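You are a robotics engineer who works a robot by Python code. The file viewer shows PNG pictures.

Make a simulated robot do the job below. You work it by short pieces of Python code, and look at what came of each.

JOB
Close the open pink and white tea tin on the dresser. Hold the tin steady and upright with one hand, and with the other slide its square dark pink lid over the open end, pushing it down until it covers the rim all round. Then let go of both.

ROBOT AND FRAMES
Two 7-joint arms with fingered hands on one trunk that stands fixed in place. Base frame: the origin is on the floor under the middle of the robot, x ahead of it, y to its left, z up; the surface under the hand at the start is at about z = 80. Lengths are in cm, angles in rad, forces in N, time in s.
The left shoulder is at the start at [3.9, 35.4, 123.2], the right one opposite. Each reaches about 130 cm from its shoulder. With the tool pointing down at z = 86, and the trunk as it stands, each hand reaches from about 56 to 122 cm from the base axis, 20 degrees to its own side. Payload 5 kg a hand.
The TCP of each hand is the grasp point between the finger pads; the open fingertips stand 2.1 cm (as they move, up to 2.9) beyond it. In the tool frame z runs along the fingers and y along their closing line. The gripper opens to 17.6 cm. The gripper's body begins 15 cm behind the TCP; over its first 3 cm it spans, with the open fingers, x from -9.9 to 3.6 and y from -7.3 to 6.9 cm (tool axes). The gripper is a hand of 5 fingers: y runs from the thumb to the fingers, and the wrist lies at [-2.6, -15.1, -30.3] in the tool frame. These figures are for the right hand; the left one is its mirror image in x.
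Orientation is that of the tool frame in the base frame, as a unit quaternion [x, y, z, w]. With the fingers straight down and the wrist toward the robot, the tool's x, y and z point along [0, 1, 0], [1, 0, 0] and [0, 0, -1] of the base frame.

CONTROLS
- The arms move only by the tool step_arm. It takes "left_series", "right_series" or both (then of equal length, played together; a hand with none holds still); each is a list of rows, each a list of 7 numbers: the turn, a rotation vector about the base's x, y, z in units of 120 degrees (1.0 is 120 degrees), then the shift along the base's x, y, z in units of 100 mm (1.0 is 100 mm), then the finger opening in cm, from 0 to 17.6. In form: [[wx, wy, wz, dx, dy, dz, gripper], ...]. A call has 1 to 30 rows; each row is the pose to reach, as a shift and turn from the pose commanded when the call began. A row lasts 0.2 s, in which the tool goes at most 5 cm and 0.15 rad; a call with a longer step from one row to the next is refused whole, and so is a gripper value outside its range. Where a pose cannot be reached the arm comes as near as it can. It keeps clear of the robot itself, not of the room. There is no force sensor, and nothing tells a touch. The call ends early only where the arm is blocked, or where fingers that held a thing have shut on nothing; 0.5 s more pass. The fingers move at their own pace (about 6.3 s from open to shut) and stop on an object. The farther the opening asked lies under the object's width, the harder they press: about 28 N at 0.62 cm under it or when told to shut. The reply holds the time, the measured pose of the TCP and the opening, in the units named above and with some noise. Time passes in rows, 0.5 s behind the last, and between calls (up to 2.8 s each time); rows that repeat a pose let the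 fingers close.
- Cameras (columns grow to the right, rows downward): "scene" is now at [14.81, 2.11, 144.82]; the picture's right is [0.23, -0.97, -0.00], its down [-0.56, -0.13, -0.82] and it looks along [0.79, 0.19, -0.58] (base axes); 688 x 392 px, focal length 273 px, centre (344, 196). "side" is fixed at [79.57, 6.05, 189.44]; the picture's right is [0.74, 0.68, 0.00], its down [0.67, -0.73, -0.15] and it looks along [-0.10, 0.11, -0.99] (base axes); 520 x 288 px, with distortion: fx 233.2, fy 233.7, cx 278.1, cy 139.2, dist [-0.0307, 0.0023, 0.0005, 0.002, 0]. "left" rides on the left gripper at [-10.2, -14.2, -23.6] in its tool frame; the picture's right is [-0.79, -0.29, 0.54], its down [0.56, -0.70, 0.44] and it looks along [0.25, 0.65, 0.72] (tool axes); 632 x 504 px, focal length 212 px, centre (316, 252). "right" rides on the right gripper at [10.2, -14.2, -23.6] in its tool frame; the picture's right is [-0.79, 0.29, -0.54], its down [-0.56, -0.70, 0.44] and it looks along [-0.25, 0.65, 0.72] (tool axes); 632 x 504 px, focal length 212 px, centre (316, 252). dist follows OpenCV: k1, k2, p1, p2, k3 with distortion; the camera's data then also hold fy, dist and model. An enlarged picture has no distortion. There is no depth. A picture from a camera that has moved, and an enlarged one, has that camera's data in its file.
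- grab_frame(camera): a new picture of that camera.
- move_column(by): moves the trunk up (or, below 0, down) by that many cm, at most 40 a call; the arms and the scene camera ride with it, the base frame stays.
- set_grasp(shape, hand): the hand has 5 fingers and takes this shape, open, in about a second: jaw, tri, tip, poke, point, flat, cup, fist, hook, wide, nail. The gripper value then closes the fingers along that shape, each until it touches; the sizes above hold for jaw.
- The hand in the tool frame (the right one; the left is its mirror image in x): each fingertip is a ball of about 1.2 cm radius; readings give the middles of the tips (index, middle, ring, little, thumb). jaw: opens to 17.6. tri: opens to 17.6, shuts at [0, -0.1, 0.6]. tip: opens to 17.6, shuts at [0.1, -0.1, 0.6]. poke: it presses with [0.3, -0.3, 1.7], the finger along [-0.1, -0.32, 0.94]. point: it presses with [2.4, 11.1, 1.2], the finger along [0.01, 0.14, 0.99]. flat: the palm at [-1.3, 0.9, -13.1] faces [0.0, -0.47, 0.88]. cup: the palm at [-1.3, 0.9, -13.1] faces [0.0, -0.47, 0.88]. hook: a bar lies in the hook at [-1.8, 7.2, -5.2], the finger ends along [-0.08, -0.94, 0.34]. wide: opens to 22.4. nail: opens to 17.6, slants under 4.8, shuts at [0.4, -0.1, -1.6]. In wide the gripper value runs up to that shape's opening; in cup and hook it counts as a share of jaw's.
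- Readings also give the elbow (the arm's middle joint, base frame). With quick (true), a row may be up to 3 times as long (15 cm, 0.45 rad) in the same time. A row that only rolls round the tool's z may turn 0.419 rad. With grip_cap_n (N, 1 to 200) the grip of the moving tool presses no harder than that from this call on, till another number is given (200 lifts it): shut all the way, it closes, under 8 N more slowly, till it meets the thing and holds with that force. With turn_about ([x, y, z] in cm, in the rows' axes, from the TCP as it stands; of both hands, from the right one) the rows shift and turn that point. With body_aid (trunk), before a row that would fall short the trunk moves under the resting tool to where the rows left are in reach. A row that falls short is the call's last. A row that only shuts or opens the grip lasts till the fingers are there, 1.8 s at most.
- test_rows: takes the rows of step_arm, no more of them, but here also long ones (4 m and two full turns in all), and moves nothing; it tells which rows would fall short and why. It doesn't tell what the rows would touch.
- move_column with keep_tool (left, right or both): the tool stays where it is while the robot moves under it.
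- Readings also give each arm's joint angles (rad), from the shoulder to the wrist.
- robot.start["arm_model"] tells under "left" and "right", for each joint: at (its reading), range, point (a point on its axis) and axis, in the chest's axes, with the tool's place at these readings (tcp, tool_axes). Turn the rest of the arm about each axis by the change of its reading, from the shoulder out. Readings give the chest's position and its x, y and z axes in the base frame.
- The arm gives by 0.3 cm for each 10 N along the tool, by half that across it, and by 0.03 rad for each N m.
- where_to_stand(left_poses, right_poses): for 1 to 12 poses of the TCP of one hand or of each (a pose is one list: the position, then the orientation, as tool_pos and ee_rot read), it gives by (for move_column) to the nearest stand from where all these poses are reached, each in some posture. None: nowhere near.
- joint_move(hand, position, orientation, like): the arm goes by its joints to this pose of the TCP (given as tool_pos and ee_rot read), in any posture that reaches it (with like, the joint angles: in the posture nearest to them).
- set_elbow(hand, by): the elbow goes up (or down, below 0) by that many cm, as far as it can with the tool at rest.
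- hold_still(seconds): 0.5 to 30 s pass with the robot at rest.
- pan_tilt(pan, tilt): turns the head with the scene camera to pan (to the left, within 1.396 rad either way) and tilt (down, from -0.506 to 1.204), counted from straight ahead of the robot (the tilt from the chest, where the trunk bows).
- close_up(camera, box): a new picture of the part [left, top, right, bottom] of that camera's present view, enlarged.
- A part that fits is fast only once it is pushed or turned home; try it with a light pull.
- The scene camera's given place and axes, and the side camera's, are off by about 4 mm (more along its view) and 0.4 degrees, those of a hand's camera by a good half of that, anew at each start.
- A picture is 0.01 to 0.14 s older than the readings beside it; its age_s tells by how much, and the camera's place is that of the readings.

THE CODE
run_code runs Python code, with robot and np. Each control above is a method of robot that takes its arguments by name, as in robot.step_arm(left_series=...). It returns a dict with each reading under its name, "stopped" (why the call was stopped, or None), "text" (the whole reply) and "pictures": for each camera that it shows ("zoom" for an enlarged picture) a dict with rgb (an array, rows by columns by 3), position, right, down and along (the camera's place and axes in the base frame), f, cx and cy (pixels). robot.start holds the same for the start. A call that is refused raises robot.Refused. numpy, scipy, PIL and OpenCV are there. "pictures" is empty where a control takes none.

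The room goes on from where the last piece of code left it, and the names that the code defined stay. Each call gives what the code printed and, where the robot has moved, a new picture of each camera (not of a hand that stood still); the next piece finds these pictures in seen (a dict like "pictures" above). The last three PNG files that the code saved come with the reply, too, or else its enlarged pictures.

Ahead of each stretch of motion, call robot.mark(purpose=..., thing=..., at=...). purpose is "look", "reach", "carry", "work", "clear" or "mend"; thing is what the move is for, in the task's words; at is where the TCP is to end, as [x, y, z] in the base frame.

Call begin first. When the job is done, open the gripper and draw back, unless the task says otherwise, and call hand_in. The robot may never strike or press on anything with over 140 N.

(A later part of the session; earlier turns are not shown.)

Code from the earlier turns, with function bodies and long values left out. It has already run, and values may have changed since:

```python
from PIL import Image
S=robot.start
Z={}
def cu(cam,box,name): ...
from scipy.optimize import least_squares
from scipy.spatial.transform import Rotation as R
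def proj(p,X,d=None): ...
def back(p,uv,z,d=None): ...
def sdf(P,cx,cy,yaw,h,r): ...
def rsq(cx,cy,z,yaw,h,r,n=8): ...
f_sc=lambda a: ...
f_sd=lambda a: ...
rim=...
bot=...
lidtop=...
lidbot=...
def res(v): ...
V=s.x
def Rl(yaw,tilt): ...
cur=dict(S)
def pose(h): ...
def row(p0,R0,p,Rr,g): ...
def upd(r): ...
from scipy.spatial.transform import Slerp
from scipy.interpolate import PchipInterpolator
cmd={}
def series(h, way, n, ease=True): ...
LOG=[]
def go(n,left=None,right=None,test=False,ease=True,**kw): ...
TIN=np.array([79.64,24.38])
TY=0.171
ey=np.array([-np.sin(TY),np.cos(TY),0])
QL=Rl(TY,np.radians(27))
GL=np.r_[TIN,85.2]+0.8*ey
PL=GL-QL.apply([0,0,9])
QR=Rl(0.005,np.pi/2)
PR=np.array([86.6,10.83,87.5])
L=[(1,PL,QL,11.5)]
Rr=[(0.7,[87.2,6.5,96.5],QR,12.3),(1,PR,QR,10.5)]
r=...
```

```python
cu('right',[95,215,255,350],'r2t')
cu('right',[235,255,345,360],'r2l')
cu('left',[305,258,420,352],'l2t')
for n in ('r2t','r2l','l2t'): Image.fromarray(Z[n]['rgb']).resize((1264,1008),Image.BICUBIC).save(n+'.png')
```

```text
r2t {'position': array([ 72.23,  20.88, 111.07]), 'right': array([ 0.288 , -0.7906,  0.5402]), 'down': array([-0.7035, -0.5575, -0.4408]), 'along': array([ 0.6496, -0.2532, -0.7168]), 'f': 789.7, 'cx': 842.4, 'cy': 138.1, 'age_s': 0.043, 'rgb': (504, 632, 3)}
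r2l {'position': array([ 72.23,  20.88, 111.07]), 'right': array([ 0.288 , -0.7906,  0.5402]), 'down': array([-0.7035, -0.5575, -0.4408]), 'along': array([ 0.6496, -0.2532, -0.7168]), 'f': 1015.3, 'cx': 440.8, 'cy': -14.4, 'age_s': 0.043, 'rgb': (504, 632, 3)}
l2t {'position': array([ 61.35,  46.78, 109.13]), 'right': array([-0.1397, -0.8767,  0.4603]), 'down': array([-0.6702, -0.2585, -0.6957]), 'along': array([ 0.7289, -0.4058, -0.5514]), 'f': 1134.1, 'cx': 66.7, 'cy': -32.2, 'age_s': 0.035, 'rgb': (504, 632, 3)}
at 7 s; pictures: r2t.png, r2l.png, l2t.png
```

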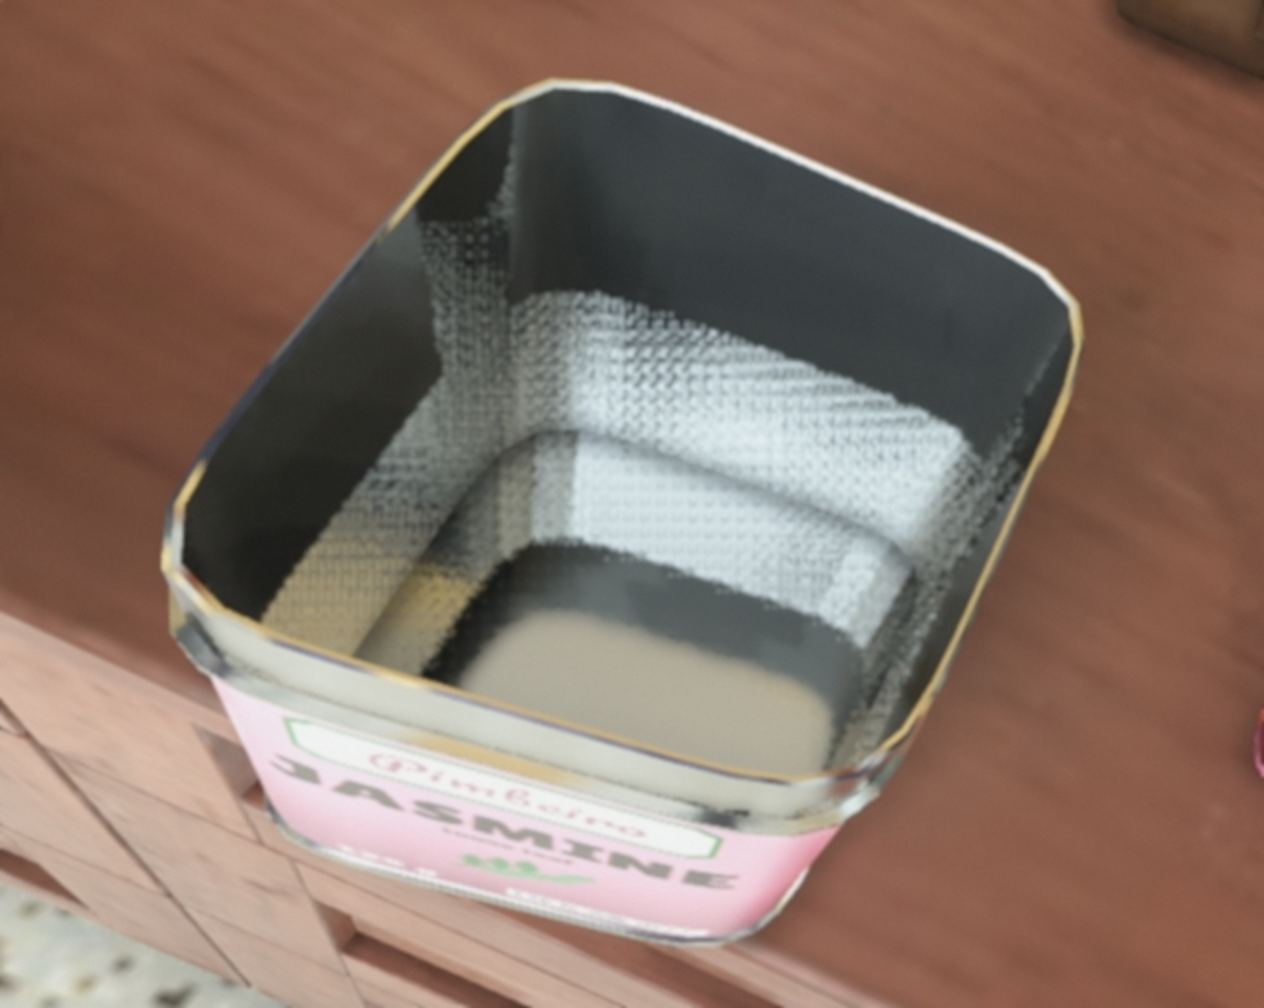

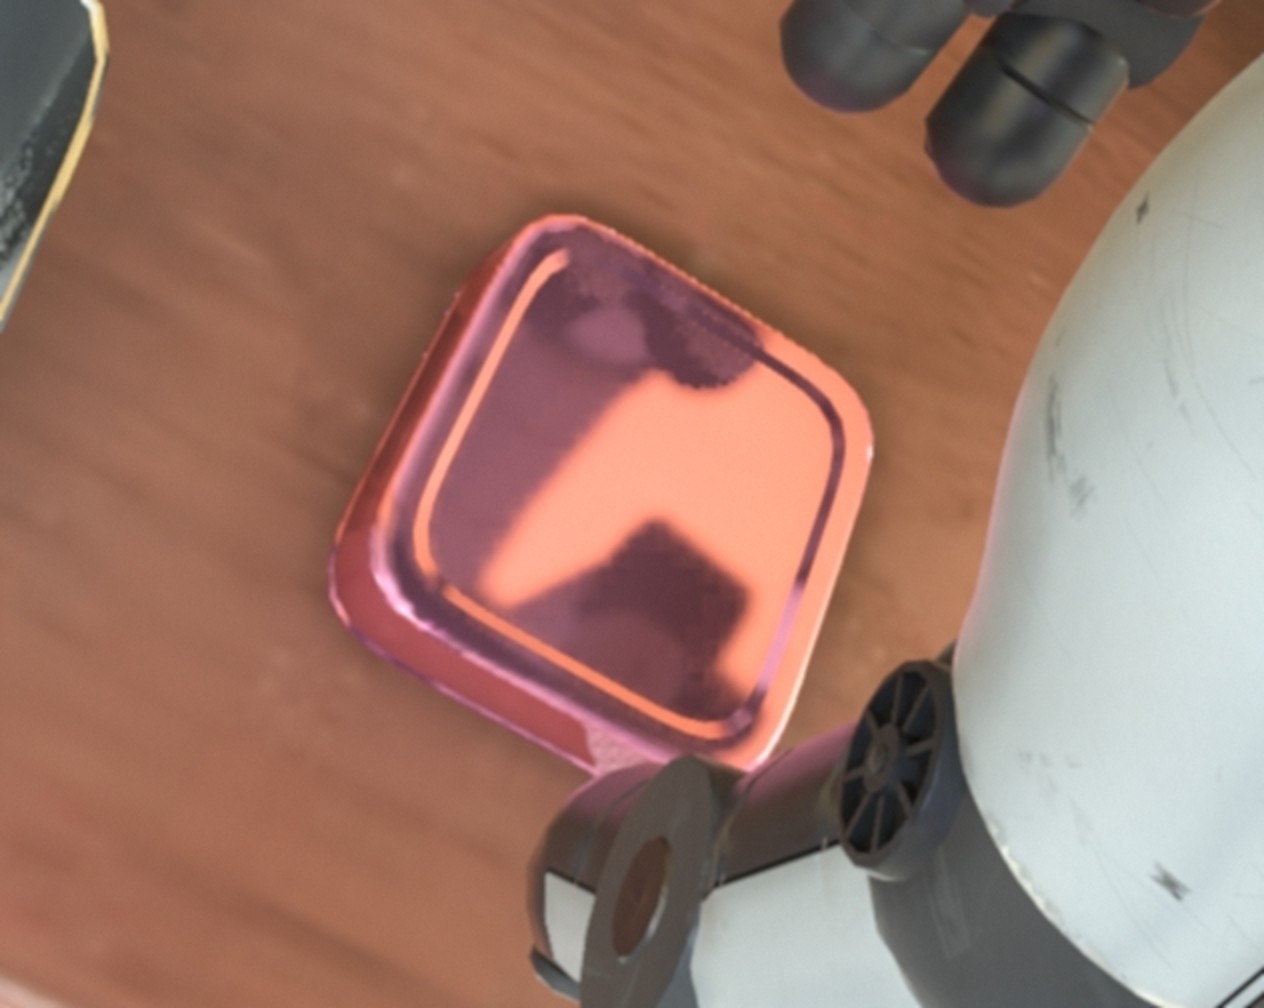

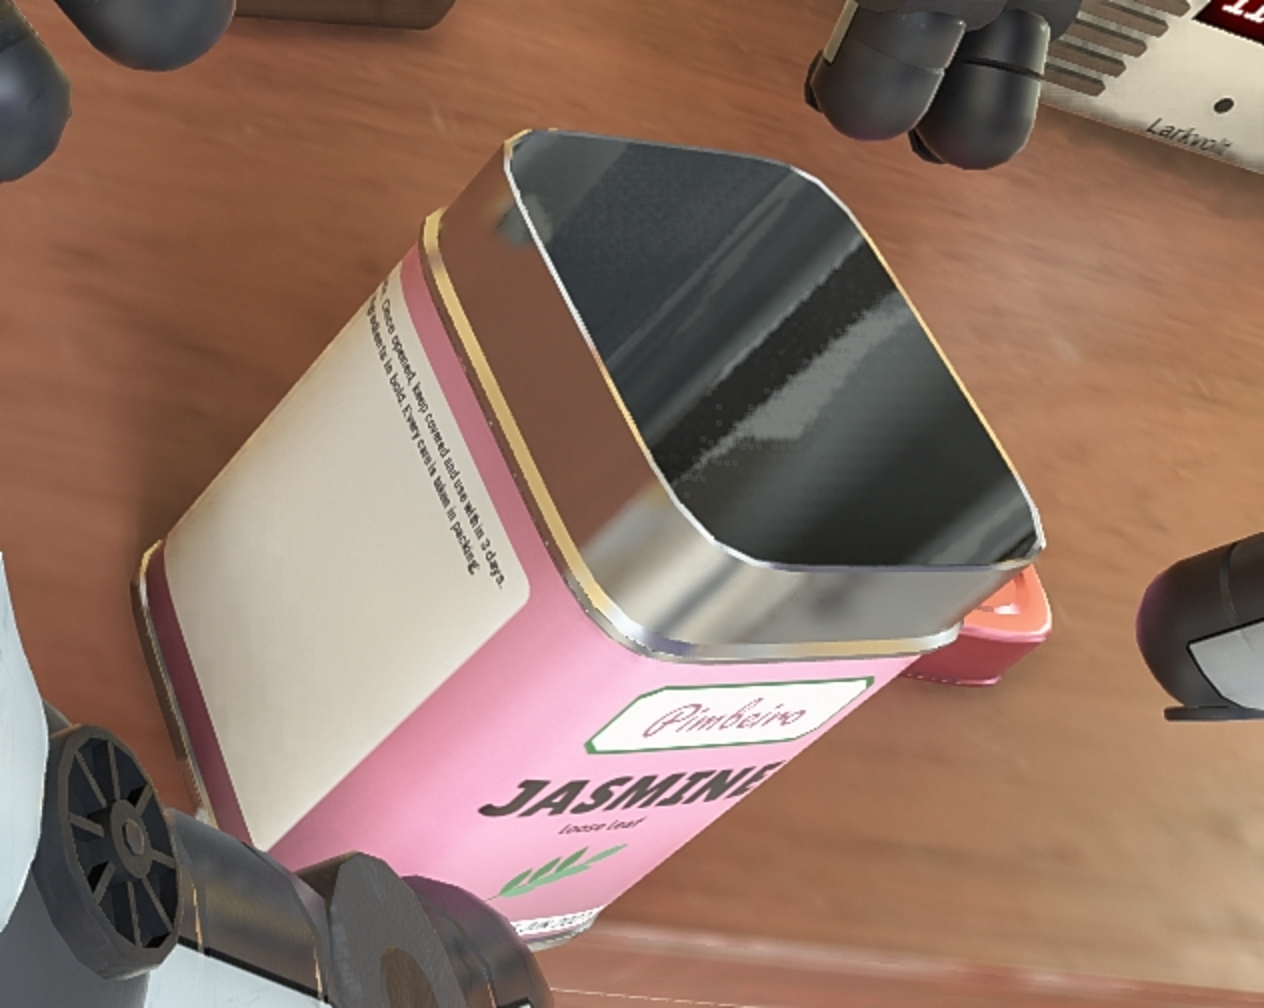

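```python
h2=lambda a:(np.array(a,float)+0.5)/2
rim['r2t']=h2([(552,79),(612,84),(700,114),(850,176),(1000,243),(1048,270),(1080,306),(1080,360),(1050,450),(1000,565),(945,685),(905,738),(860,770),(800,783),(700,770),(560,728),(400,680),(270,638),(205,610),(165,565),(172,510),(200,455),(290,338),(400,208),(490,110)])
rim['l2t']=h2([(530,128),(600,135),(700,147),(790,165),(850,212),(920,318),(1000,450),(1040,520),(1040,553),(1000,569),(900,571),(780,570),(715,545),(665,490),(600,372),(540,250),(505,170),(507,142)])
bot['r2t']=h2([(268,815),(300,850),(400,885),(520,914),(650,940),(720,945),(770,922)])
bot['l2t']=h2([(132,595),(145,665),(175,750),(560,943)])
lidtop['r2l']=h2([(565,214),(610,229),(700,285),(800,348),(855,392),(874,445),(855,530),(820,640),(785,735)])
lidbot['r2l']=h2([(455,295),(420,362),(370,462),(335,540),(329,590),(355,638),(440,690),(520,733),(590,772)])
lidbot['l2t']=h2([(910,679),(950,685),(990,685)])
bead={'l2t':h2([(425,240),(450,315),(500,425),(560,555),(610,622),(665,652),(760,654),(860,651),(930,646)]),'sc':f_sc([(125,392),(200,405),(320,411),(430,413)]),'r2t':h2([(215,668),(320,712),(500,765),(700,820),(790,827)])}
def tips(h,st=None):
    st=st or cur
    return np.array(st[h+'_tool_pos'])+R.from_quat(st[h+'_ee_rot']).apply(st[h+'_fingertips'])
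TR,TL=tips('right'),tips('left')
balls=[('r2l','R2',TR[0],h2([(781,40),(800,88),(850,112),(895,98)]),0),('r2l','R2',TR[1],h2([(926,135),(945,182),(1000,207),(1045,188)]),0),
('l2t','R2',TR[0],h2([(820,105),(845,132),(880,140),(915,122)]),0),('l2t','R2',TR[1],h2([(940,160),(975,168),(1010,158),(1030,130)]),0),
('l2t','R2',TR[4],h2([(1170,567),(1145,595),(1137,635),(1150,675),(1175,700)]),1),
('l2t','L2',TL[0],h2([(235,10),(215,45),(160,70),(110,55)]),0),('l2t','L2',TL[1],h2([(70,100),(55,150),(10,180)]),0)]
mount={'sc':0,'sd':1,'lf':2,'rt':3,'r2t':3,'r2l':3,'l2t':2}
shot={'lf':'L1','rt':'R1','r2t':'R2','r2l':'R2','l2t':'L2'}; shots=['L1','R1','L2','R2']
tcp={'L1':S['left_tool_pos'],'R1':S['right_tool_pos'],'L2':cur['left_tool_pos'],'R2':cur['right_tool_pos']}
def md(p,m):
    M=np.array([p['right'],p['down'],p['along']]); return np.r_[m[:3]@M,m[3:]@M]
def getD(v):
    Mo=v[18:42].reshape(4,6); Sh=dict(zip(shots,v[42:].reshape(-1,6))); D={}
    for c in mount:
        d=md(Z[c],Mo[mount[c]])
        if c in shot:
            e=Sh[shot[c]]; d=d+e; d[:3]+=np.cross(e[3:],Z[c]['position']-tcp[shot[c]])
        D[c]=d
    return Mo,Sh,D
def raydist(p,uv,d,X):
    c=p['position']+d[:3]; r=back(p,uv,0,d)-c; r/=np.linalg.norm(r,axis=1)[:,None]
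    return np.linalg.norm(np.cross(r,X-c),axis=1)
def res(v,useb=True):
    tx,ty,tz,tyaw,th,tr,lx,ly,lz,lyaw,lh,lr,z0,bh,bz,beh,r0,r1=v[:18]
    Mo,Sh,D=getD(v); o=[]
    for c,u in rim.items(): o+=list(sdf(back(Z[c],u,tz,D[c]),tx,ty,tyaw,th,tr)/0.04)
    for c,u in bot.items(): o+=list(sdf(back(Z[c],u,z0+0.1,D[c]),tx,ty,tyaw,bh,tr+bh-th)/0.07)
    for c,u in bead.items(): o+=list(sdf(back(Z[c],u,bz,D[c]),tx,ty,tyaw,beh,tr+beh-th)/0.08)
    for c,u in lidtop.items(): o+=list(sdf(back(Z[c],u,lz,D[c]),lx,ly,lyaw,lh,lr)/0.06)
    for c,u in lidbot.items(): o+=list(sdf(back(Z[c],u,z0+0.05,D[c]),lx,ly,lyaw,lh+0.05,lr)/0.06)
    if useb:
        for c,sh,X,u,k in balls:
            e=Sh[sh]; X2=X+e[:3]+np.cross(e[3:],X-tcp[sh]); o+=list((raydist(Z[c],u,D[c],X2)-(r0,r1)[k])/0.15)
    o+=[(r0-1.2)/0.1,(r1-1.25)/0.1]
    for i in range(4):
        k=1 if i<2 else 0.6
        o+=list(Mo[i,:3]/(k*np.array([.3,.3,.5])))+list(Mo[i,3:]/(0.005*k))
    for e in Sh.values(): o+=list(e[:3]/0.07)+list(e[3:]/0.002)
    return np.array(o)
for ub in (False,True):
    s=least_squares(res,np.r_[V[:14],89.4,3.75,1.2,1.25,np.zeros(48)],args=(ub,)); V2=s.x
    sd_=np.sqrt(np.diag(np.linalg.inv(s.jac.T@s.jac)))
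    print([(n,round(float(a),3),round(float(b),3)) for n,a,b in zip('tx,ty,tz,tyaw,th,tr,lx,ly,lz,lyaw,lh,lr,z0,bh,bz,beh,r0,r1'.split(','),V2,sd_)])
    print(V2[18:].reshape(-1,6).round(4), np.sqrt(np.mean(s.fun**2)))
Mo,Sh,D=getD(V2)
```

```text
[('tx', 79.586, 0.166), ('ty', 24.537, 0.094), ('tz', 91.578, 0.142), ('tyaw', 0.174, 0.003), ('th', 3.623, 0.013), ('tr', 1.364, 0.028), ('lx', 86.534, 0.18), ('ly', 11.088, 0.118), ('lz', 81.917, 0.17), ('lyaw', 0.005, 0.005), ('lh', 3.804, 0.015), ('lr', 1.455, 0.045), ('z0', 80.294, 0.175), ('bh', 3.76, 0.025), ('bz', 89.602, 0.153), ('beh', 3.698, 0.04), ('r0', 1.2, 0.1), ('r1', 1.25, 0.1)]
[[-1.575e-01  3.281e-01  6.417e-01  4.400e-03 -3.500e-03  4.400e-03]
 [ 1.075e-01 -3.613e-01  5.355e-01 -1.600e-03 -3.600e-03 -4.000e-03]
 [-5.400e-02 -2.920e-02  1.134e-01 -2.100e-03 -1.700e-03 -2.200e-03]
 [ 3.800e-03 -8.720e-02 -3.359e-01  6.000e-04  1.500e-03  4.300e-03]
 [ 1.630e-02 -1.000e-02  4.190e-02 -6.000e-04  8.000e-04  1.400e-03]
 [-2.400e-03 -3.400e-02  2.300e-02 -2.000e-04  0.000e+00  5.000e-04]
 [-1.900e-03 -2.940e-02 -3.190e-02  6.000e-04 -0.000e+00  5.000e-04]
 [-1.000e-04  4.550e-02 -3.800e-03  1.000e-03 -9.000e-04 -2.100e-03]] 0.6835039512862857
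[('tx', 79.874, 0.102), ('ty', 24.547, 0.067), ('tz', 91.383, 0.097), ('tyaw', 0.172, 0.003), ('th', 3.641, 0.01), ('tr', 1.37, 0.027), ('lx', 86.839, 0.111), ('ly', 11.024, 0.086), ('lz', 81.67, 0.117), ('lyaw', 0.003, 0.005), ('lh', 3.82, 0.013), ('lr', 1.463, 0.045), ('z0', 80.035, 0.119), ('bh', 3.779, 0.023), ('bz', 89.398, 0.11), ('beh', 3.718, 0.039), ('r0', 1.206, 0.05), ('r1', 1.305, 0.065)]
[[-1.276e-01  2.869e-01  5.440e-01  4.200e-03 -2.800e-03  5.100e-03]
 [ 1.759e-01 -2.883e-01  2.935e-01 -2.800e-03 -2.600e-03 -2.400e-03]
 [-2.612e-01 -1.365e-01  2.379e-01 -1.800e-03 -2.400e-03 -1.400e-03]
 [ 6.080e-02 -1.447e-01 -1.096e-01  1.000e-04  2.500e-03  5.500e-03]
 [-1.350e-02 -1.710e-02  1.590e-02 -7.000e-04  1.200e-03  6.000e-04]
 [ 5.800e-03 -5.330e-02  3.070e-02 -4.000e-04 -2.000e-04  3.000e-04]
 [-1.470e-02 -7.440e-02 -2.360e-02  5.000e-04  6.000e-04  2.000e-04]
 [ 2.830e-02  1.195e-01 -8.000e-04  1.300e-03 -1.100e-03 -2.500e-03]] 0.6882769556670898
at 7 s; pictures: none, as the robot has not moved
```

```python
TIN=np.array([79.83,24.55]); GL=np.r_[TIN,85.35]+0.7*ey
QR=R.from_rotvec([0,-0.02,0])*Rl(0.008,np.pi/2); GR=np.array([86.92,11.1,82.05])
robot.mark(purpose='reach',thing='tea tin (left hand) and dark pink lid (right hand)',at=GL.tolist())
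r=go(9,[(0.75,GL+0.25*(PL-GL),QL,11.2),(1,GL,QL,9.6)],[(0.5,GR+[0,0,2.4],QR,10.0),(1,GR,QR,9.2)])
cu('scene',[255,185,400,262],'a')
cu('right',[235,215,365,375],'b')
cu('left',[240,215,440,385],'c')
for n in 'abc': Image.fromarray(Z[n]['rgb']).resize((Z[n]['rgb'].shape[1]*2,Z[n]['rgb'].shape[0]*2),Image.BICUBIC).save(n+'.png')
```

```text
clock: 8.9
left_tool_pos: [79.63, 25.38, 85.37]
left_ee_rot: [0.549, 0.652, -0.338, 0.399]
left_opening: 9.48
left_shape: tri
left_fingertips: [[-1.47, 5.97, 0.66], [1.57, 6.01, 0.69], [4.35, -1.21, -9.65], [6.43, -1.44, -10.86], [-0.03, -6.0, 0.49]]
left_joint angles: [0.278, 0.356, 0.033, 1.89, 1.054, -1.049, 0.656]
left_elbow: [16.94, 52.99, 78.19]
right_tool_pos: [86.81, 11.17, 82.1]
right_ee_rot: [0.704, 0.71, 0.004, 0.006]
right_opening: 9.19
right_shape: tri
right_fingertips: [[1.43, 5.88, 0.68], [-1.47, 5.82, 0.66], [-4.28, -1.31, -9.69], [-6.35, -1.4, -10.84], [-0.04, -6.01, 0.49]]
right_joint angles: [1.26, 0.021, -1.239, 1.346, 0.49, -1.51, 1.157]
right_elbow: [50.84, -32.8, 105.49]
left joints allow a turn about the tool's z of: [3.142, -2.618]
right joints allow a turn about the tool's z of: [1.047, -1.745]
trunk travel left (down, up): [-39.1, 41.0]
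chest position: [3.61, 0.05, 123.33]
chest axes: [[0.996, -0.0003, -0.089], [0.0002, 1.0, -0.0001], [0.089, 0.0001, 0.996]]
head pan, tilt: [0.237, 0.602]
left err [-0.08  0.14  0.02] [-0.0015  0.0024 -0.0015]
right err [-0.11  0.07  0.05] [-0.0028  0.0058  0.0005]
stopped None
a {'position': array([ 14.78,   2.11, 144.87]), 'right': array([ 0.2344, -0.9721, -0.0032]), 'down': array([-0.5618, -0.1327, -0.8166]), 'along': array([ 0.7934,  0.1932, -0.5772]), 'f': 1296.1, 'cx': 422.3, 'cy': 65.5, 'age_s': 0.041, 'rgb': (392, 688, 3)}
b {'position': array([ 72.18,  21.21, 105.52]), 'right': array([ 0.2872, -0.7889,  0.5432]), 'down': array([-0.6909, -0.5634, -0.4529]), 'along': array([ 0.6634, -0.2453, -0.7069]), 'f': 666.3, 'cx': 366.4, 'cy': 116.6, 'age_s': 0.046, 'rgb': (504, 632, 3)}
c {'position': array([ 63.  ,  38.94, 105.2 ]), 'right': array([-0.1397, -0.8775,  0.4589]), 'down': array([-0.6697, -0.2577, -0.6965]), 'along': array([ 0.7293, -0.4046, -0.5516]), 'f': 627.1, 'cx': 244.8, 'cy': 109.7, 'age_s': 0.039, 'rgb': (504, 632, 3)}
at 9 s; pictures: scene, right, left, side, a.png, b.png, c.png
```

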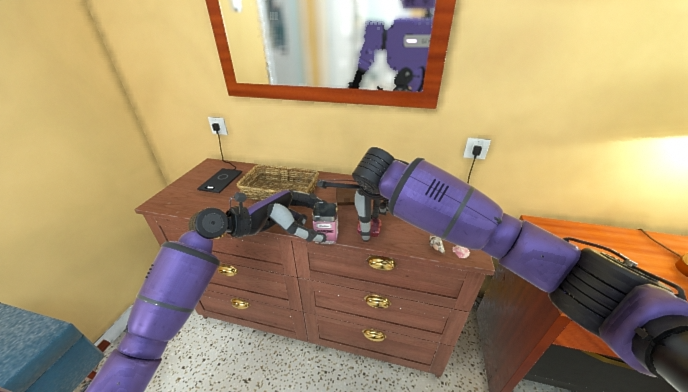

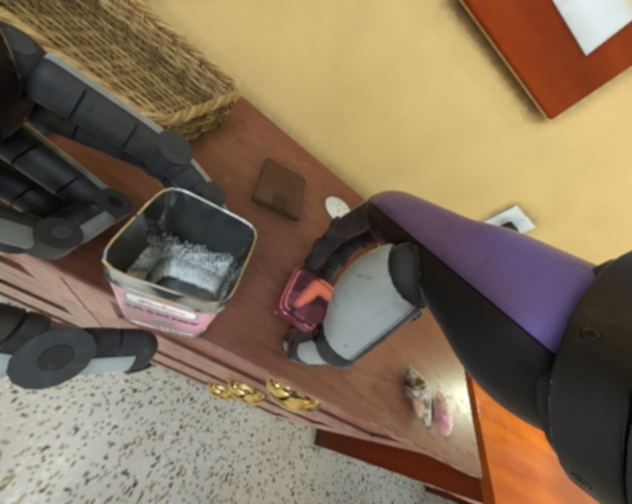

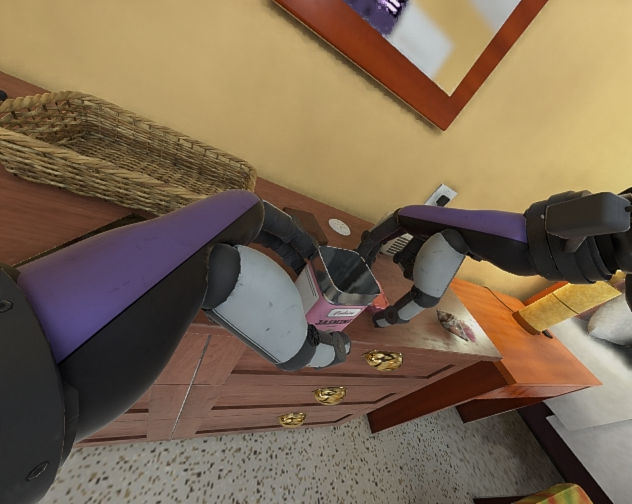

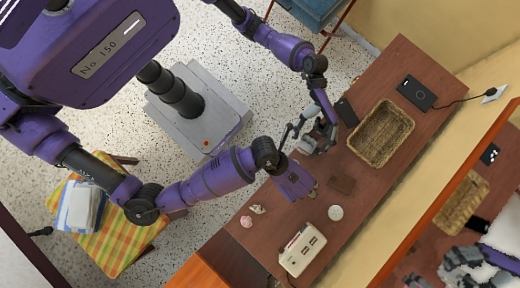

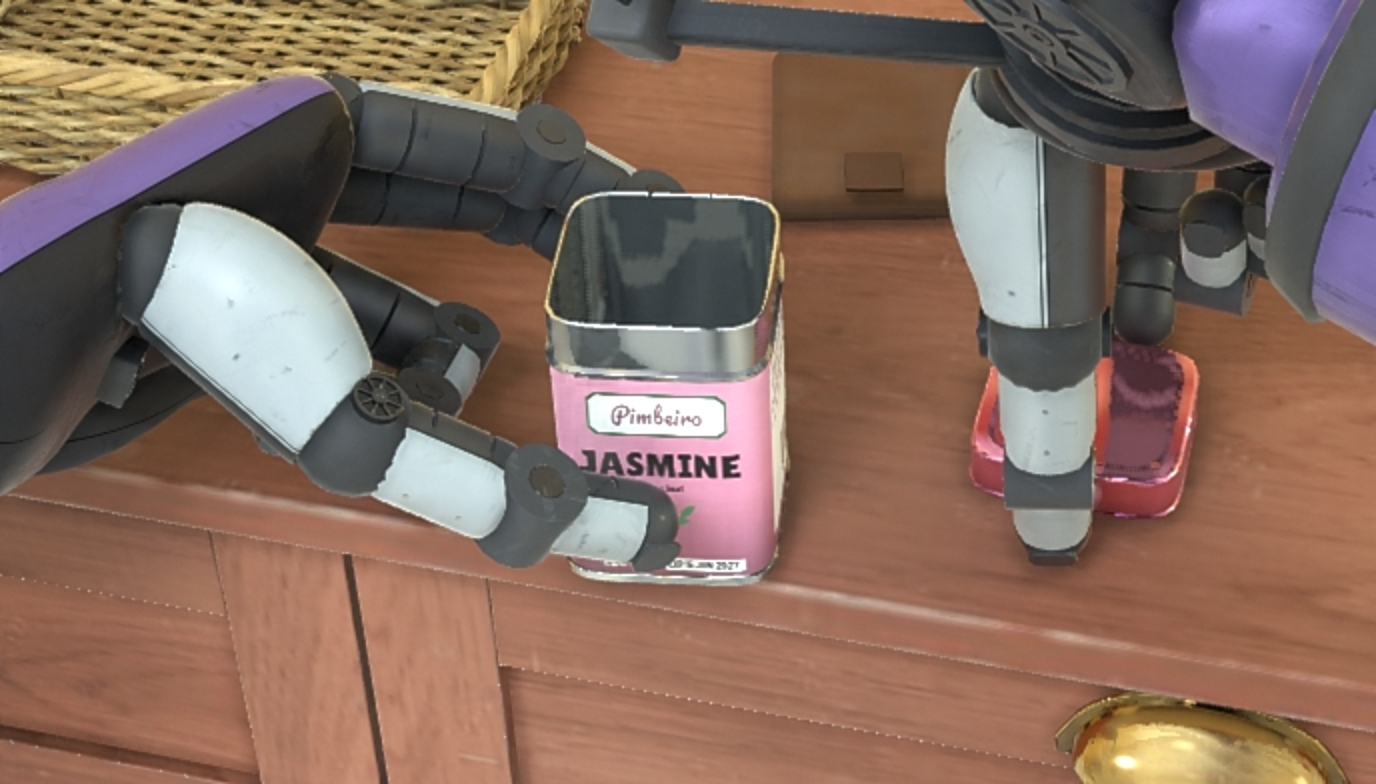

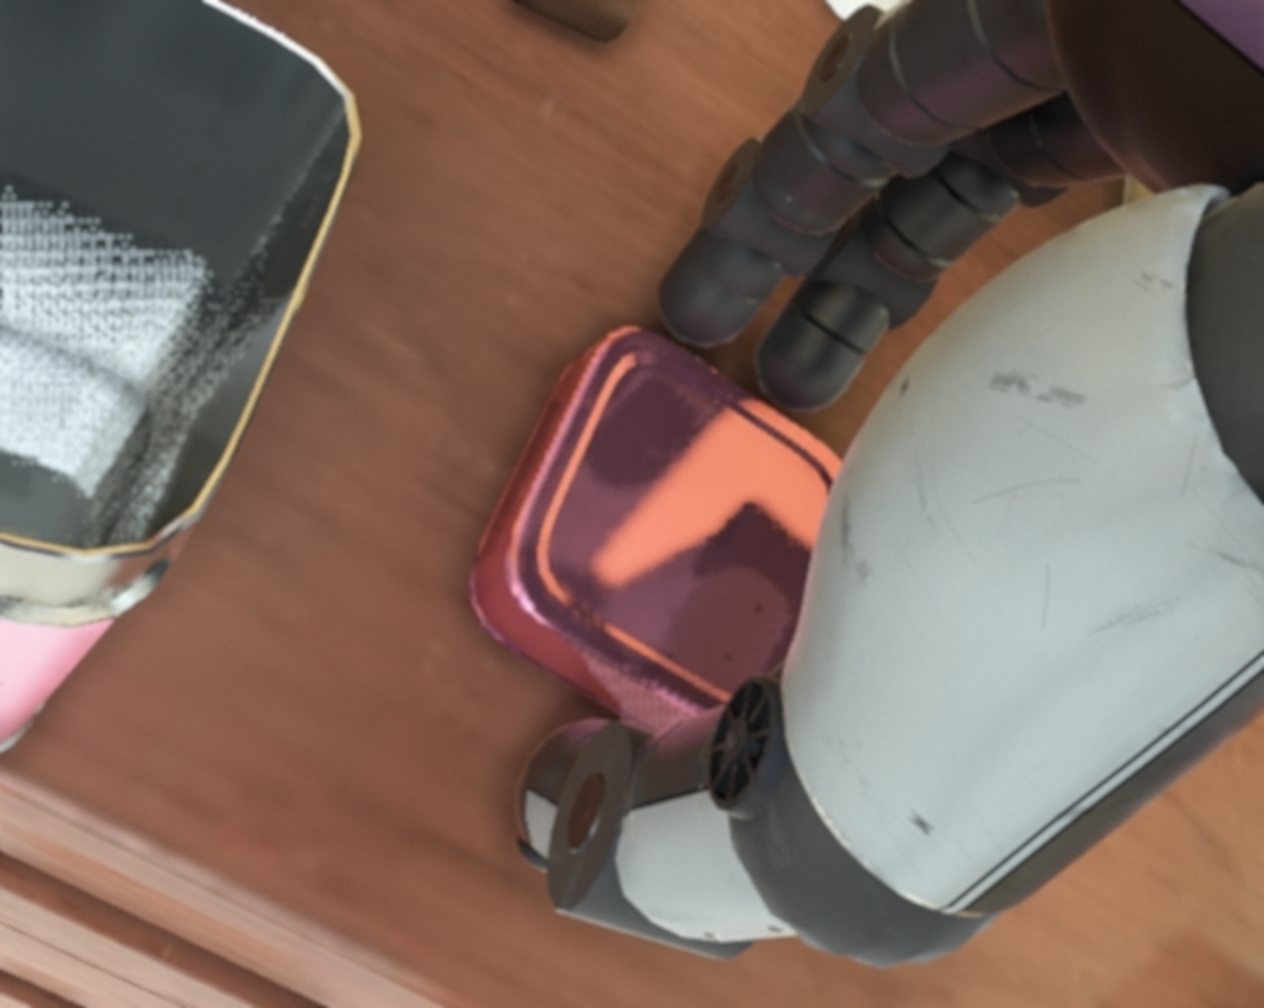

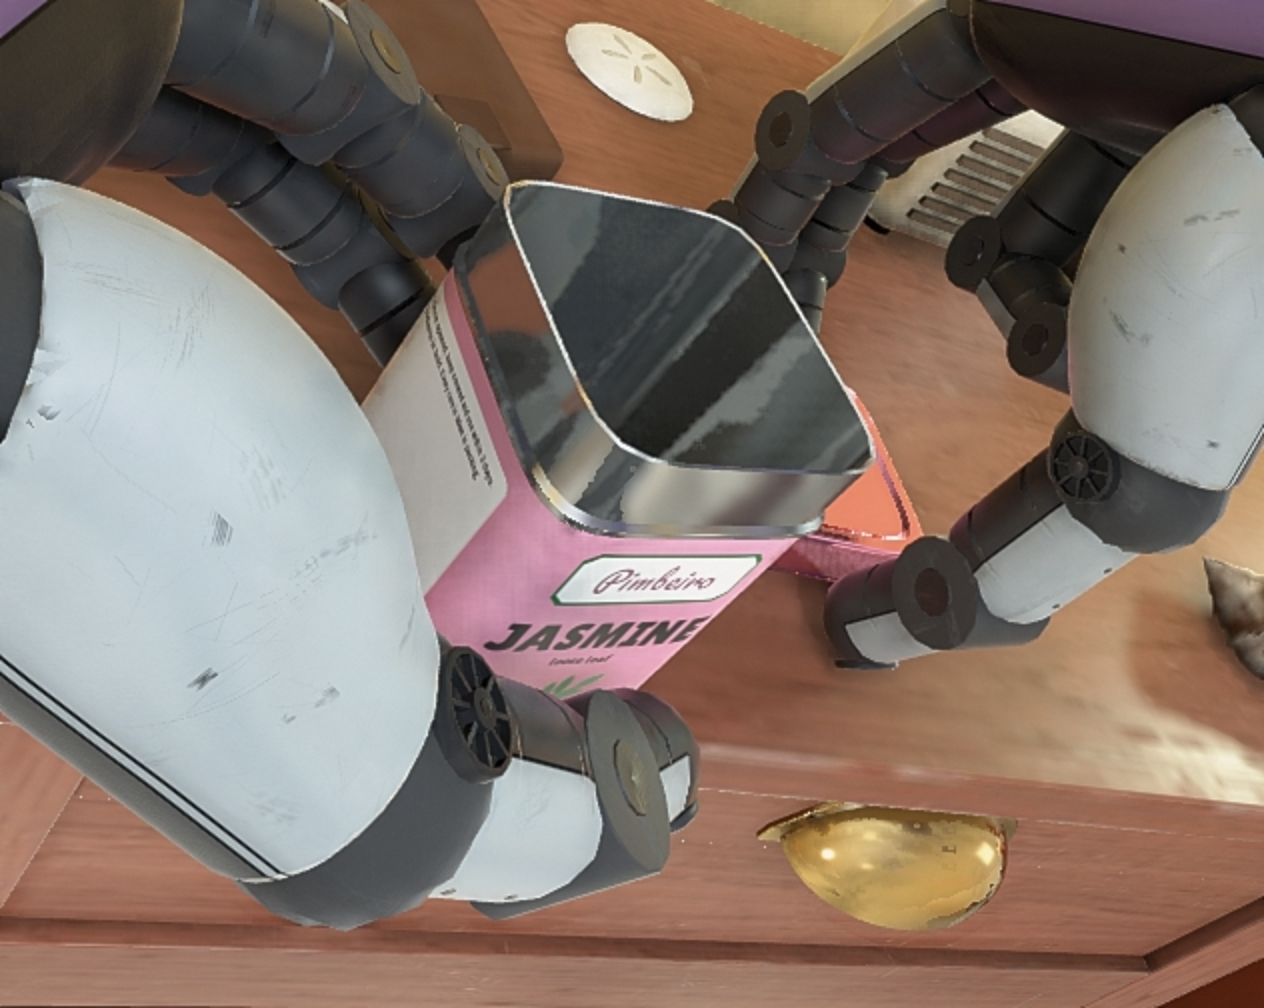

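```python
GR2=GR+[0,-0.03,-0.15]
r=go(7,[(0.45,GL,QL,6.6),(1,GL,QL,6.6)],[(0.15,GR2,QR,9.0),(0.6,GR2,QR,6.7),(1,GR2,QR,6.7)],ease=False,grip_cap_n=20)
def views(bs=[265,175,410,257],br=[235,215,365,375],bl=[270,215,440,365]):
    cu('scene',bs,'a'); cu('right',br,'b'); cu('left',bl,'c')
    for n in 'abc': Image.fromarray(Z[n]['rgb']).resize((Z[n]['rgb'].shape[1]*2,Z[n]['rgb'].shape[0]*2),Image.BICUBIC).save(n+'.png')
views()
```

```text
clock: 11.7
left_tool_pos: [79.62, 25.39, 85.37]
left_ee_rot: [0.549, 0.653, -0.337, 0.398]
left_opening: 6.87
left_shape: tri
left_fingertips: [[-1.54, 4.93, 0.7], [1.52, 4.86, 0.73], [4.41, -0.79, -11.41], [6.48, -1.05, -12.26], [-0.02, -4.76, 0.5]]
left_joint angles: [0.278, 0.356, 0.033, 1.89, 1.052, -1.051, 0.658]
left_elbow: [16.95, 53.19, 78.23]
right_tool_pos: [86.65, 11.18, 82.14]
right_ee_rot: [0.704, 0.71, 0.003, 0.002]
right_opening: 7.52
right_shape: tri
right_fingertips: [[1.42, 5.07, 0.73], [-1.54, 5.06, 0.73], [-4.38, -0.85, -11.42], [-6.52, -1.02, -12.28], [0.02, -5.08, 0.46]]
right_joint angles: [1.258, 0.021, -1.236, 1.346, 0.494, -1.511, 1.154]
right_elbow: [50.84, -32.8, 105.49]
left joints allow a turn about the tool's z of: [3.142, -2.618]
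right joints allow a turn about the tool's z of: [1.047, -1.745]
trunk travel left (down, up): [-39.1, 41.0]
chest position: [3.59, 0.04, 123.33]
chest axes: [[0.9961, -0.0002, -0.0888], [0.0002, 1.0, -0.0001], [0.0888, 0.0, 0.9961]]
head pan, tilt: [0.237, 0.602]
left err [-0.09  0.15  0.02] [ 0.0016  0.0034 -0.0003]
right err [-0.27  0.11  0.24] [0.0014 0.0129 0.0005]
stopped None
a {'position': array([ 14.76,   2.1 , 144.87]), 'right': array([ 0.2345, -0.9721, -0.0033]), 'down': array([-0.5616, -0.1327, -0.8167]), 'along': array([ 0.7935,  0.1933, -0.577 ]), 'f': 1296.1, 'cx': 374.8, 'cy': 101.1, 'age_s': 0.046, 'rgb': (392, 688, 3)}
b {'position': array([ 72.18,  21.16, 105.63]), 'right': array([ 0.2879, -0.7891,  0.5426]), 'down': array([-0.695 , -0.5619, -0.4485]), 'along': array([ 0.6589, -0.248 , -0.7102]), 'f': 666.3, 'cx': 366.4, 'cy': 116.6, 'age_s': 0.051, 'rgb': (504, 632, 3)}
c {'position': array([ 62.98,  38.92, 105.22]), 'right': array([-0.1388, -0.878 ,  0.4581]), 'down': array([-0.6696, -0.2577, -0.6966]), 'along': array([ 0.7296, -0.4034, -0.5521]), 'f': 710.7, 'cx': 185.0, 'cy': 124.3, 'age_s': 0.043, 'rgb': (504, 632, 3)}
at 12 s; pictures: scene, right, left, side, a.png, b.png, c.png
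```

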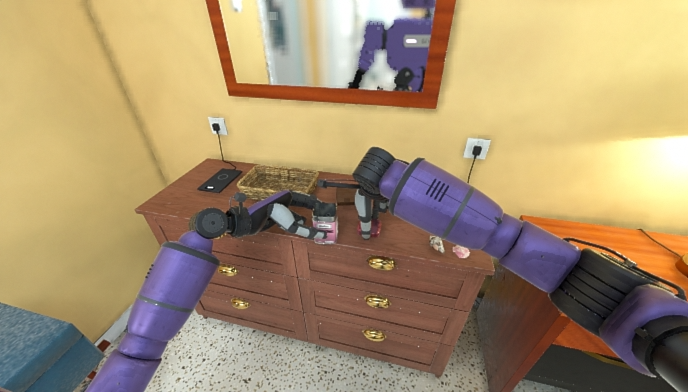

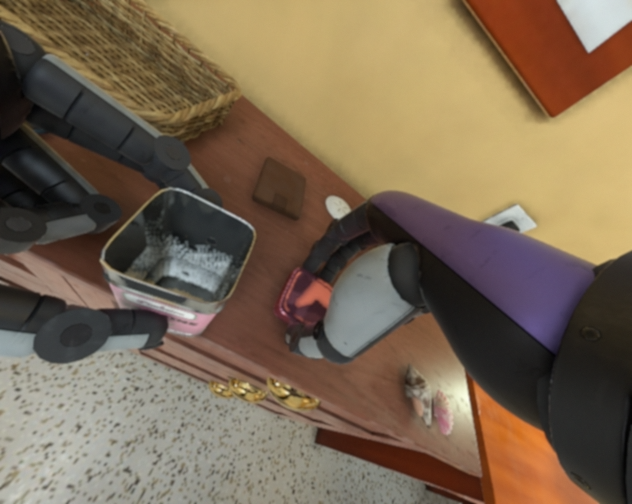

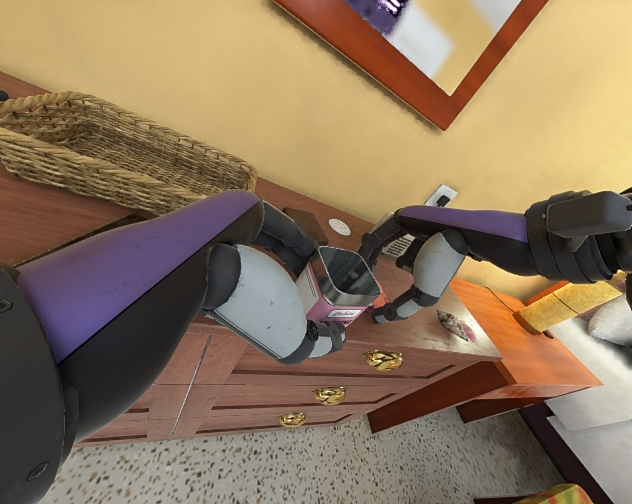

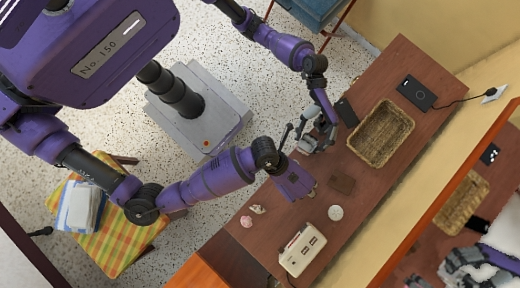

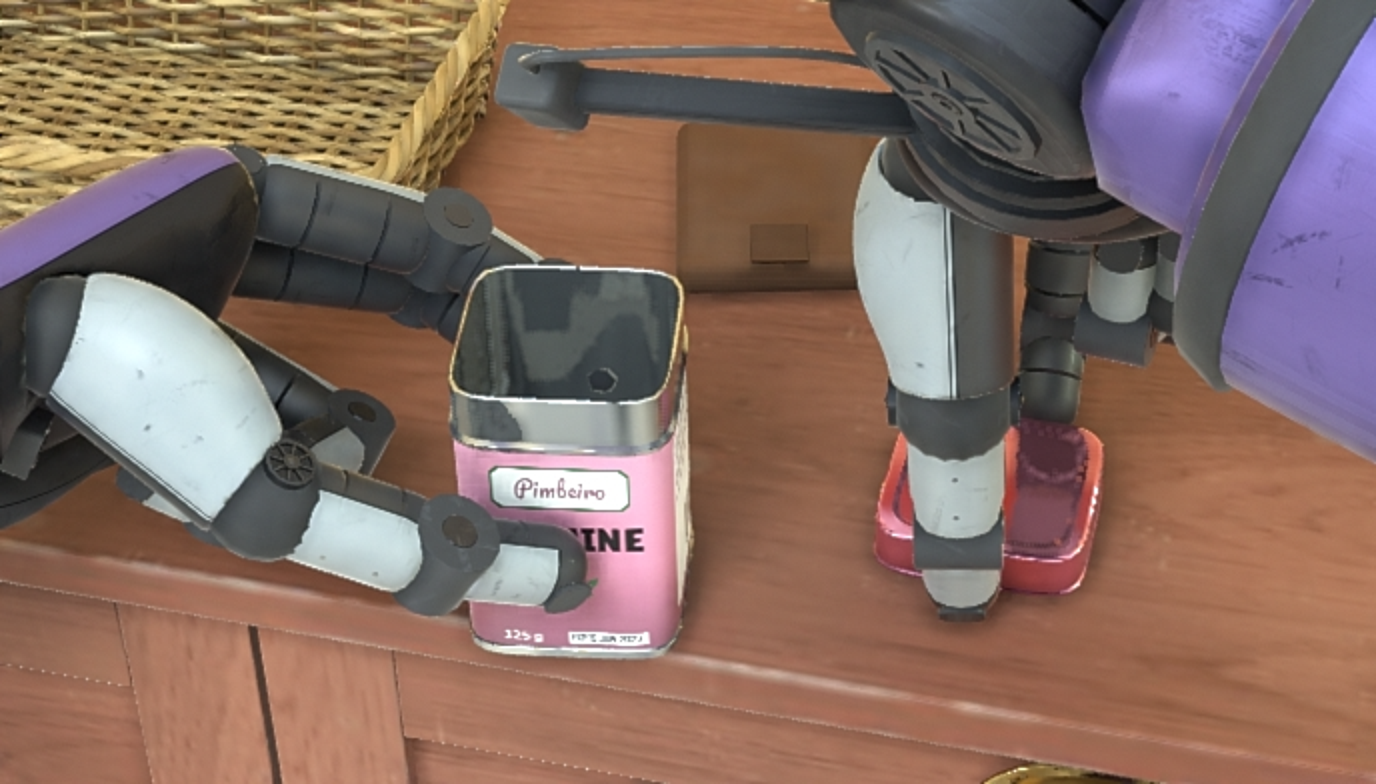

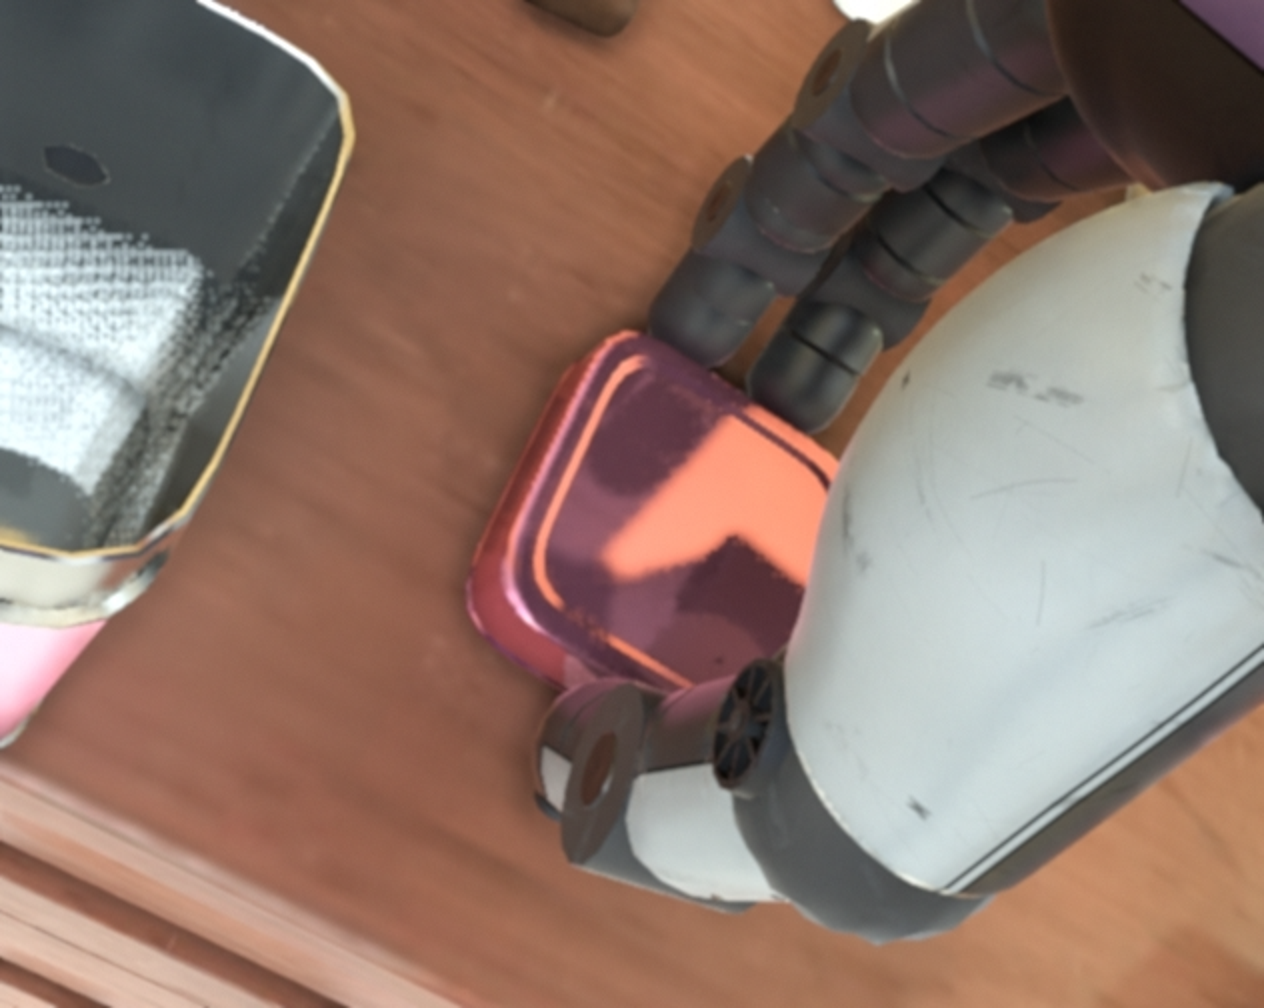

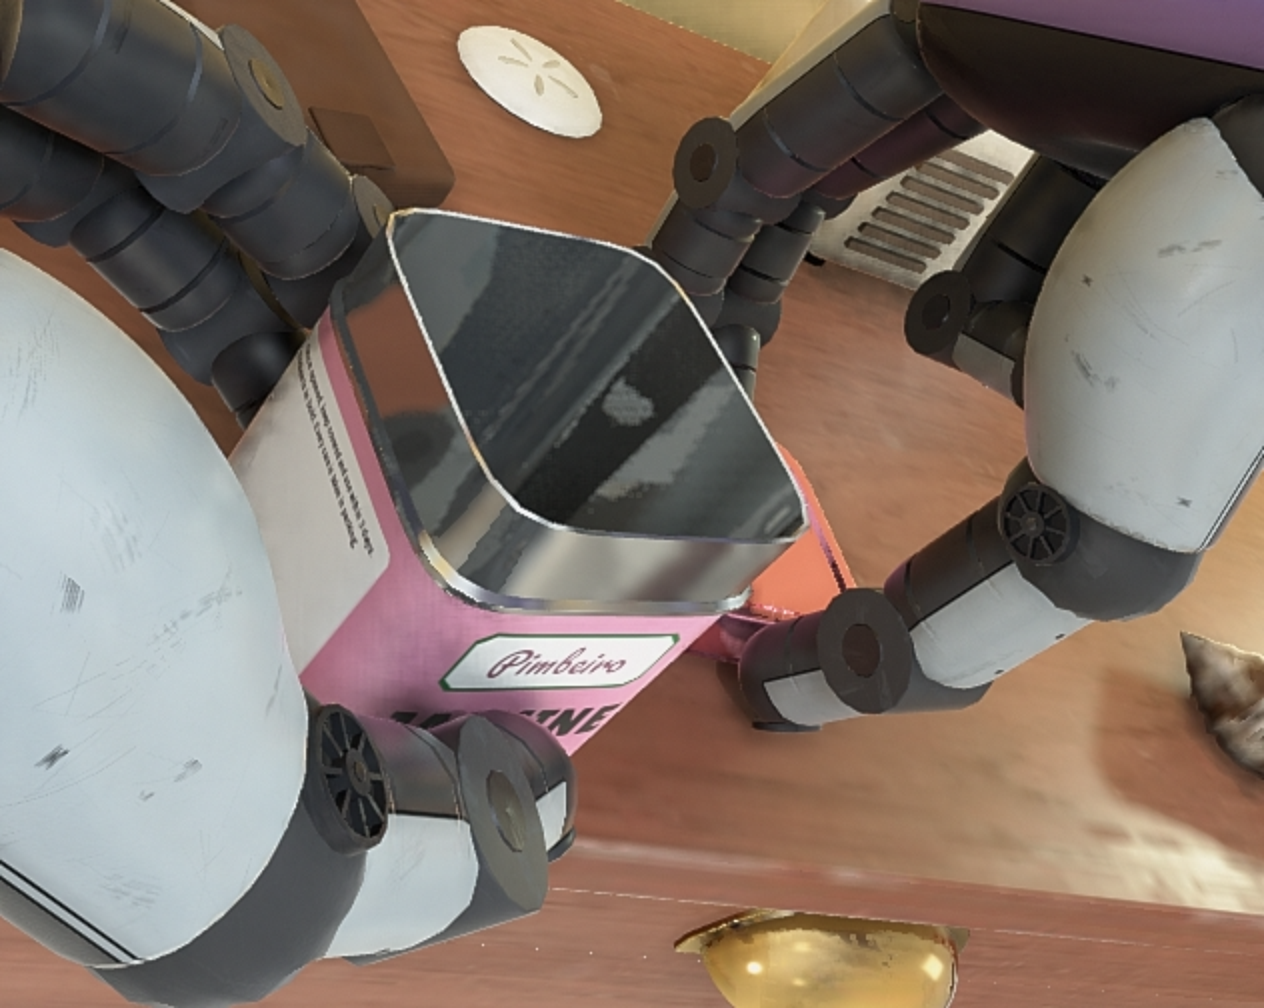

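```python
Z['a3'],Z['b3'],Z['c3']=Z['a'],Z['b'],Z['c']; st3=dict(cur)
cu('right',[90,180,280,345],'r3t'); cu('left',[285,215,417,320],'l3t'); cu('scene',[270,182,385,247],'s3t')
QH=R.from_rotvec([0,0,TY])*R.from_rotvec([0,-0.008,0])*Rl(0.0,np.pi/2)
PH=np.array([79.8,24.68,94.6])
robot.mark(purpose='carry',thing='dark pink lid',at=PH.tolist())
sl=Slerp([0,1],R.concatenate([QR,QH]))
W=[(0.1,GR2+[0,0,1.3],QR,6.7),(0.42,[86.4,11.9,90.8],sl(0.2),6.7),(0.68,[84,16.8,95.2],sl(0.65),6.7),(1,PH,QH,6.7)]
if 'every row is in reach' in go(16,None,W,test=True): r=go(16,None,W)
views([270,175,385,240],[240,235,360,365],[285,215,417,320])
```

```text
r3t {'position': array([ 72.18,  21.16, 105.63]), 'right': array([ 0.2879, -0.7891,  0.5426]), 'down': array([-0.695 , -0.5619, -0.4485]), 'along': array([ 0.6589, -0.248 , -0.7102]), 'f': 646.1, 'cx': 716.1, 'cy': 219.9, 'age_s': 0.051, 'rgb': (504, 632, 3)}
l3t {'position': array([ 62.98,  38.92, 105.22]), 'right': array([-0.1388, -0.878 ,  0.4581]), 'down': array([-0.6696, -0.2577, -0.6966]), 'along': array([ 0.7296, -0.4034, -0.5521]), 'f': 1012.7, 'cx': 148.4, 'cy': 177.8, 'age_s': 0.043, 'rgb': (504, 632, 3)}
s3t {'position': array([ 14.76,   2.1 , 144.87]), 'right': array([ 0.2345, -0.9721, -0.0033]), 'down': array([-0.5616, -0.1327, -0.8167]), 'along': array([ 0.7935,  0.1933, -0.577 ]), 'f': 1634.2, 'cx': 442.7, 'cy': 85.3, 'age_s': 0.046, 'rgb': (392, 688, 3)}
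every row is in reach
right fingertips at the last pose, as now bent (base frame): [[84.4, 27.0, 94.1], [84.9, 24.1, 94.1], [79.5, 20.2, 106.1], [79.6, 18.1, 107.0], [74.6, 23.8, 94.2]]
clock: 14.2
left_tool_pos: [79.63, 25.39, 85.38]
left_ee_rot: [0.549, 0.653, -0.337, 0.398]
left_opening: 6.93
left_shape: tri
left_fingertips: [[-1.54, 4.93, 0.7], [1.65, 4.73, 0.62], [4.49, -0.83, -11.46], [6.48, -1.05, -12.26], [-0.02, -4.76, 0.5]]
left_joint angles: [0.276, 0.356, 0.033, 1.89, 1.052, -1.049, 0.658]
left_elbow: [17.09, 53.08, 78.15]
right_tool_pos: [83.83, 16.4, 95.15]
right_ee_rot: [0.669, 0.744, 0.002, 0.006]
right_opening: 6.52
right_shape: tri
right_fingertips: [[1.52, 4.51, 0.61], [-1.6, 4.47, 0.67], [-4.37, -1.22, -9.66], [-6.28, -1.38, -10.75], [-0.02, -4.69, 0.53]]
right_joint angles: [1.464, -0.031, -1.267, 1.367, 0.693, -1.576, 1.14]
right_elbow: [53.07, -30.3, 115.32]
right joints allow a turn about the tool's z of: [1.047, -1.745]
trunk travel left (down, up): [-39.2, 40.9]
chest position: [3.63, 0.01, 123.33]
chest axes: [[0.996, -0.0001, -0.0891], [0.0001, 1.0, 0.0002], [0.0891, -0.0002, 0.996]]
head pan, tilt: [0.237, 0.602]
stopped in row 11 (right hand): the held thing left the tool; the commanded pose is now the measured one
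left err [-0.08  0.15  0.03] [ 0.0016  0.0034 -0.0003]
right err [ 4.03 -8.28  0.55] [-0.0058 -0.0038 -0.065 ]
stopped stopped in row 11 (right hand): the held thing left the tool; the commanded pose is now the measured one
a {'position': array([ 14.81,   2.07, 144.87]), 'right': array([ 0.2344, -0.9721, -0.0036]), 'down': array([-0.562 , -0.1325, -0.8165]), 'along': array([ 0.7932,  0.1934, -0.5774]), 'f': 1634.2, 'cx': 442.7, 'cy': 127.2, 'age_s': 0.04, 'rgb': (392, 688, 3)}
b {'position': array([ 68.12,  24.87, 118.45]), 'right': array([ 0.3623, -0.7529,  0.5495]), 'down': array([-0.6325, -0.6317, -0.4484]), 'along': array([ 0.6847, -0.1851, -0.7049]), 'f': 820.0, 'cx': 378.0, 'cy': 65.9, 'age_s': 0.045, 'rgb': (504, 632, 3)}
c {'position': array([ 62.99,  38.9 , 105.23]), 'right': array([-0.139 , -0.8782,  0.4577]), 'down': array([-0.6695, -0.2572, -0.6969]), 'along': array([ 0.7297, -0.4032, -0.5522]), 'f': 1012.7, 'cx': 148.4, 'cy': 177.8, 'age_s': 0.037, 'rgb': (504, 632, 3)}
at 14 s; pictures: scene, right, side, a.png, b.png, c.png
```

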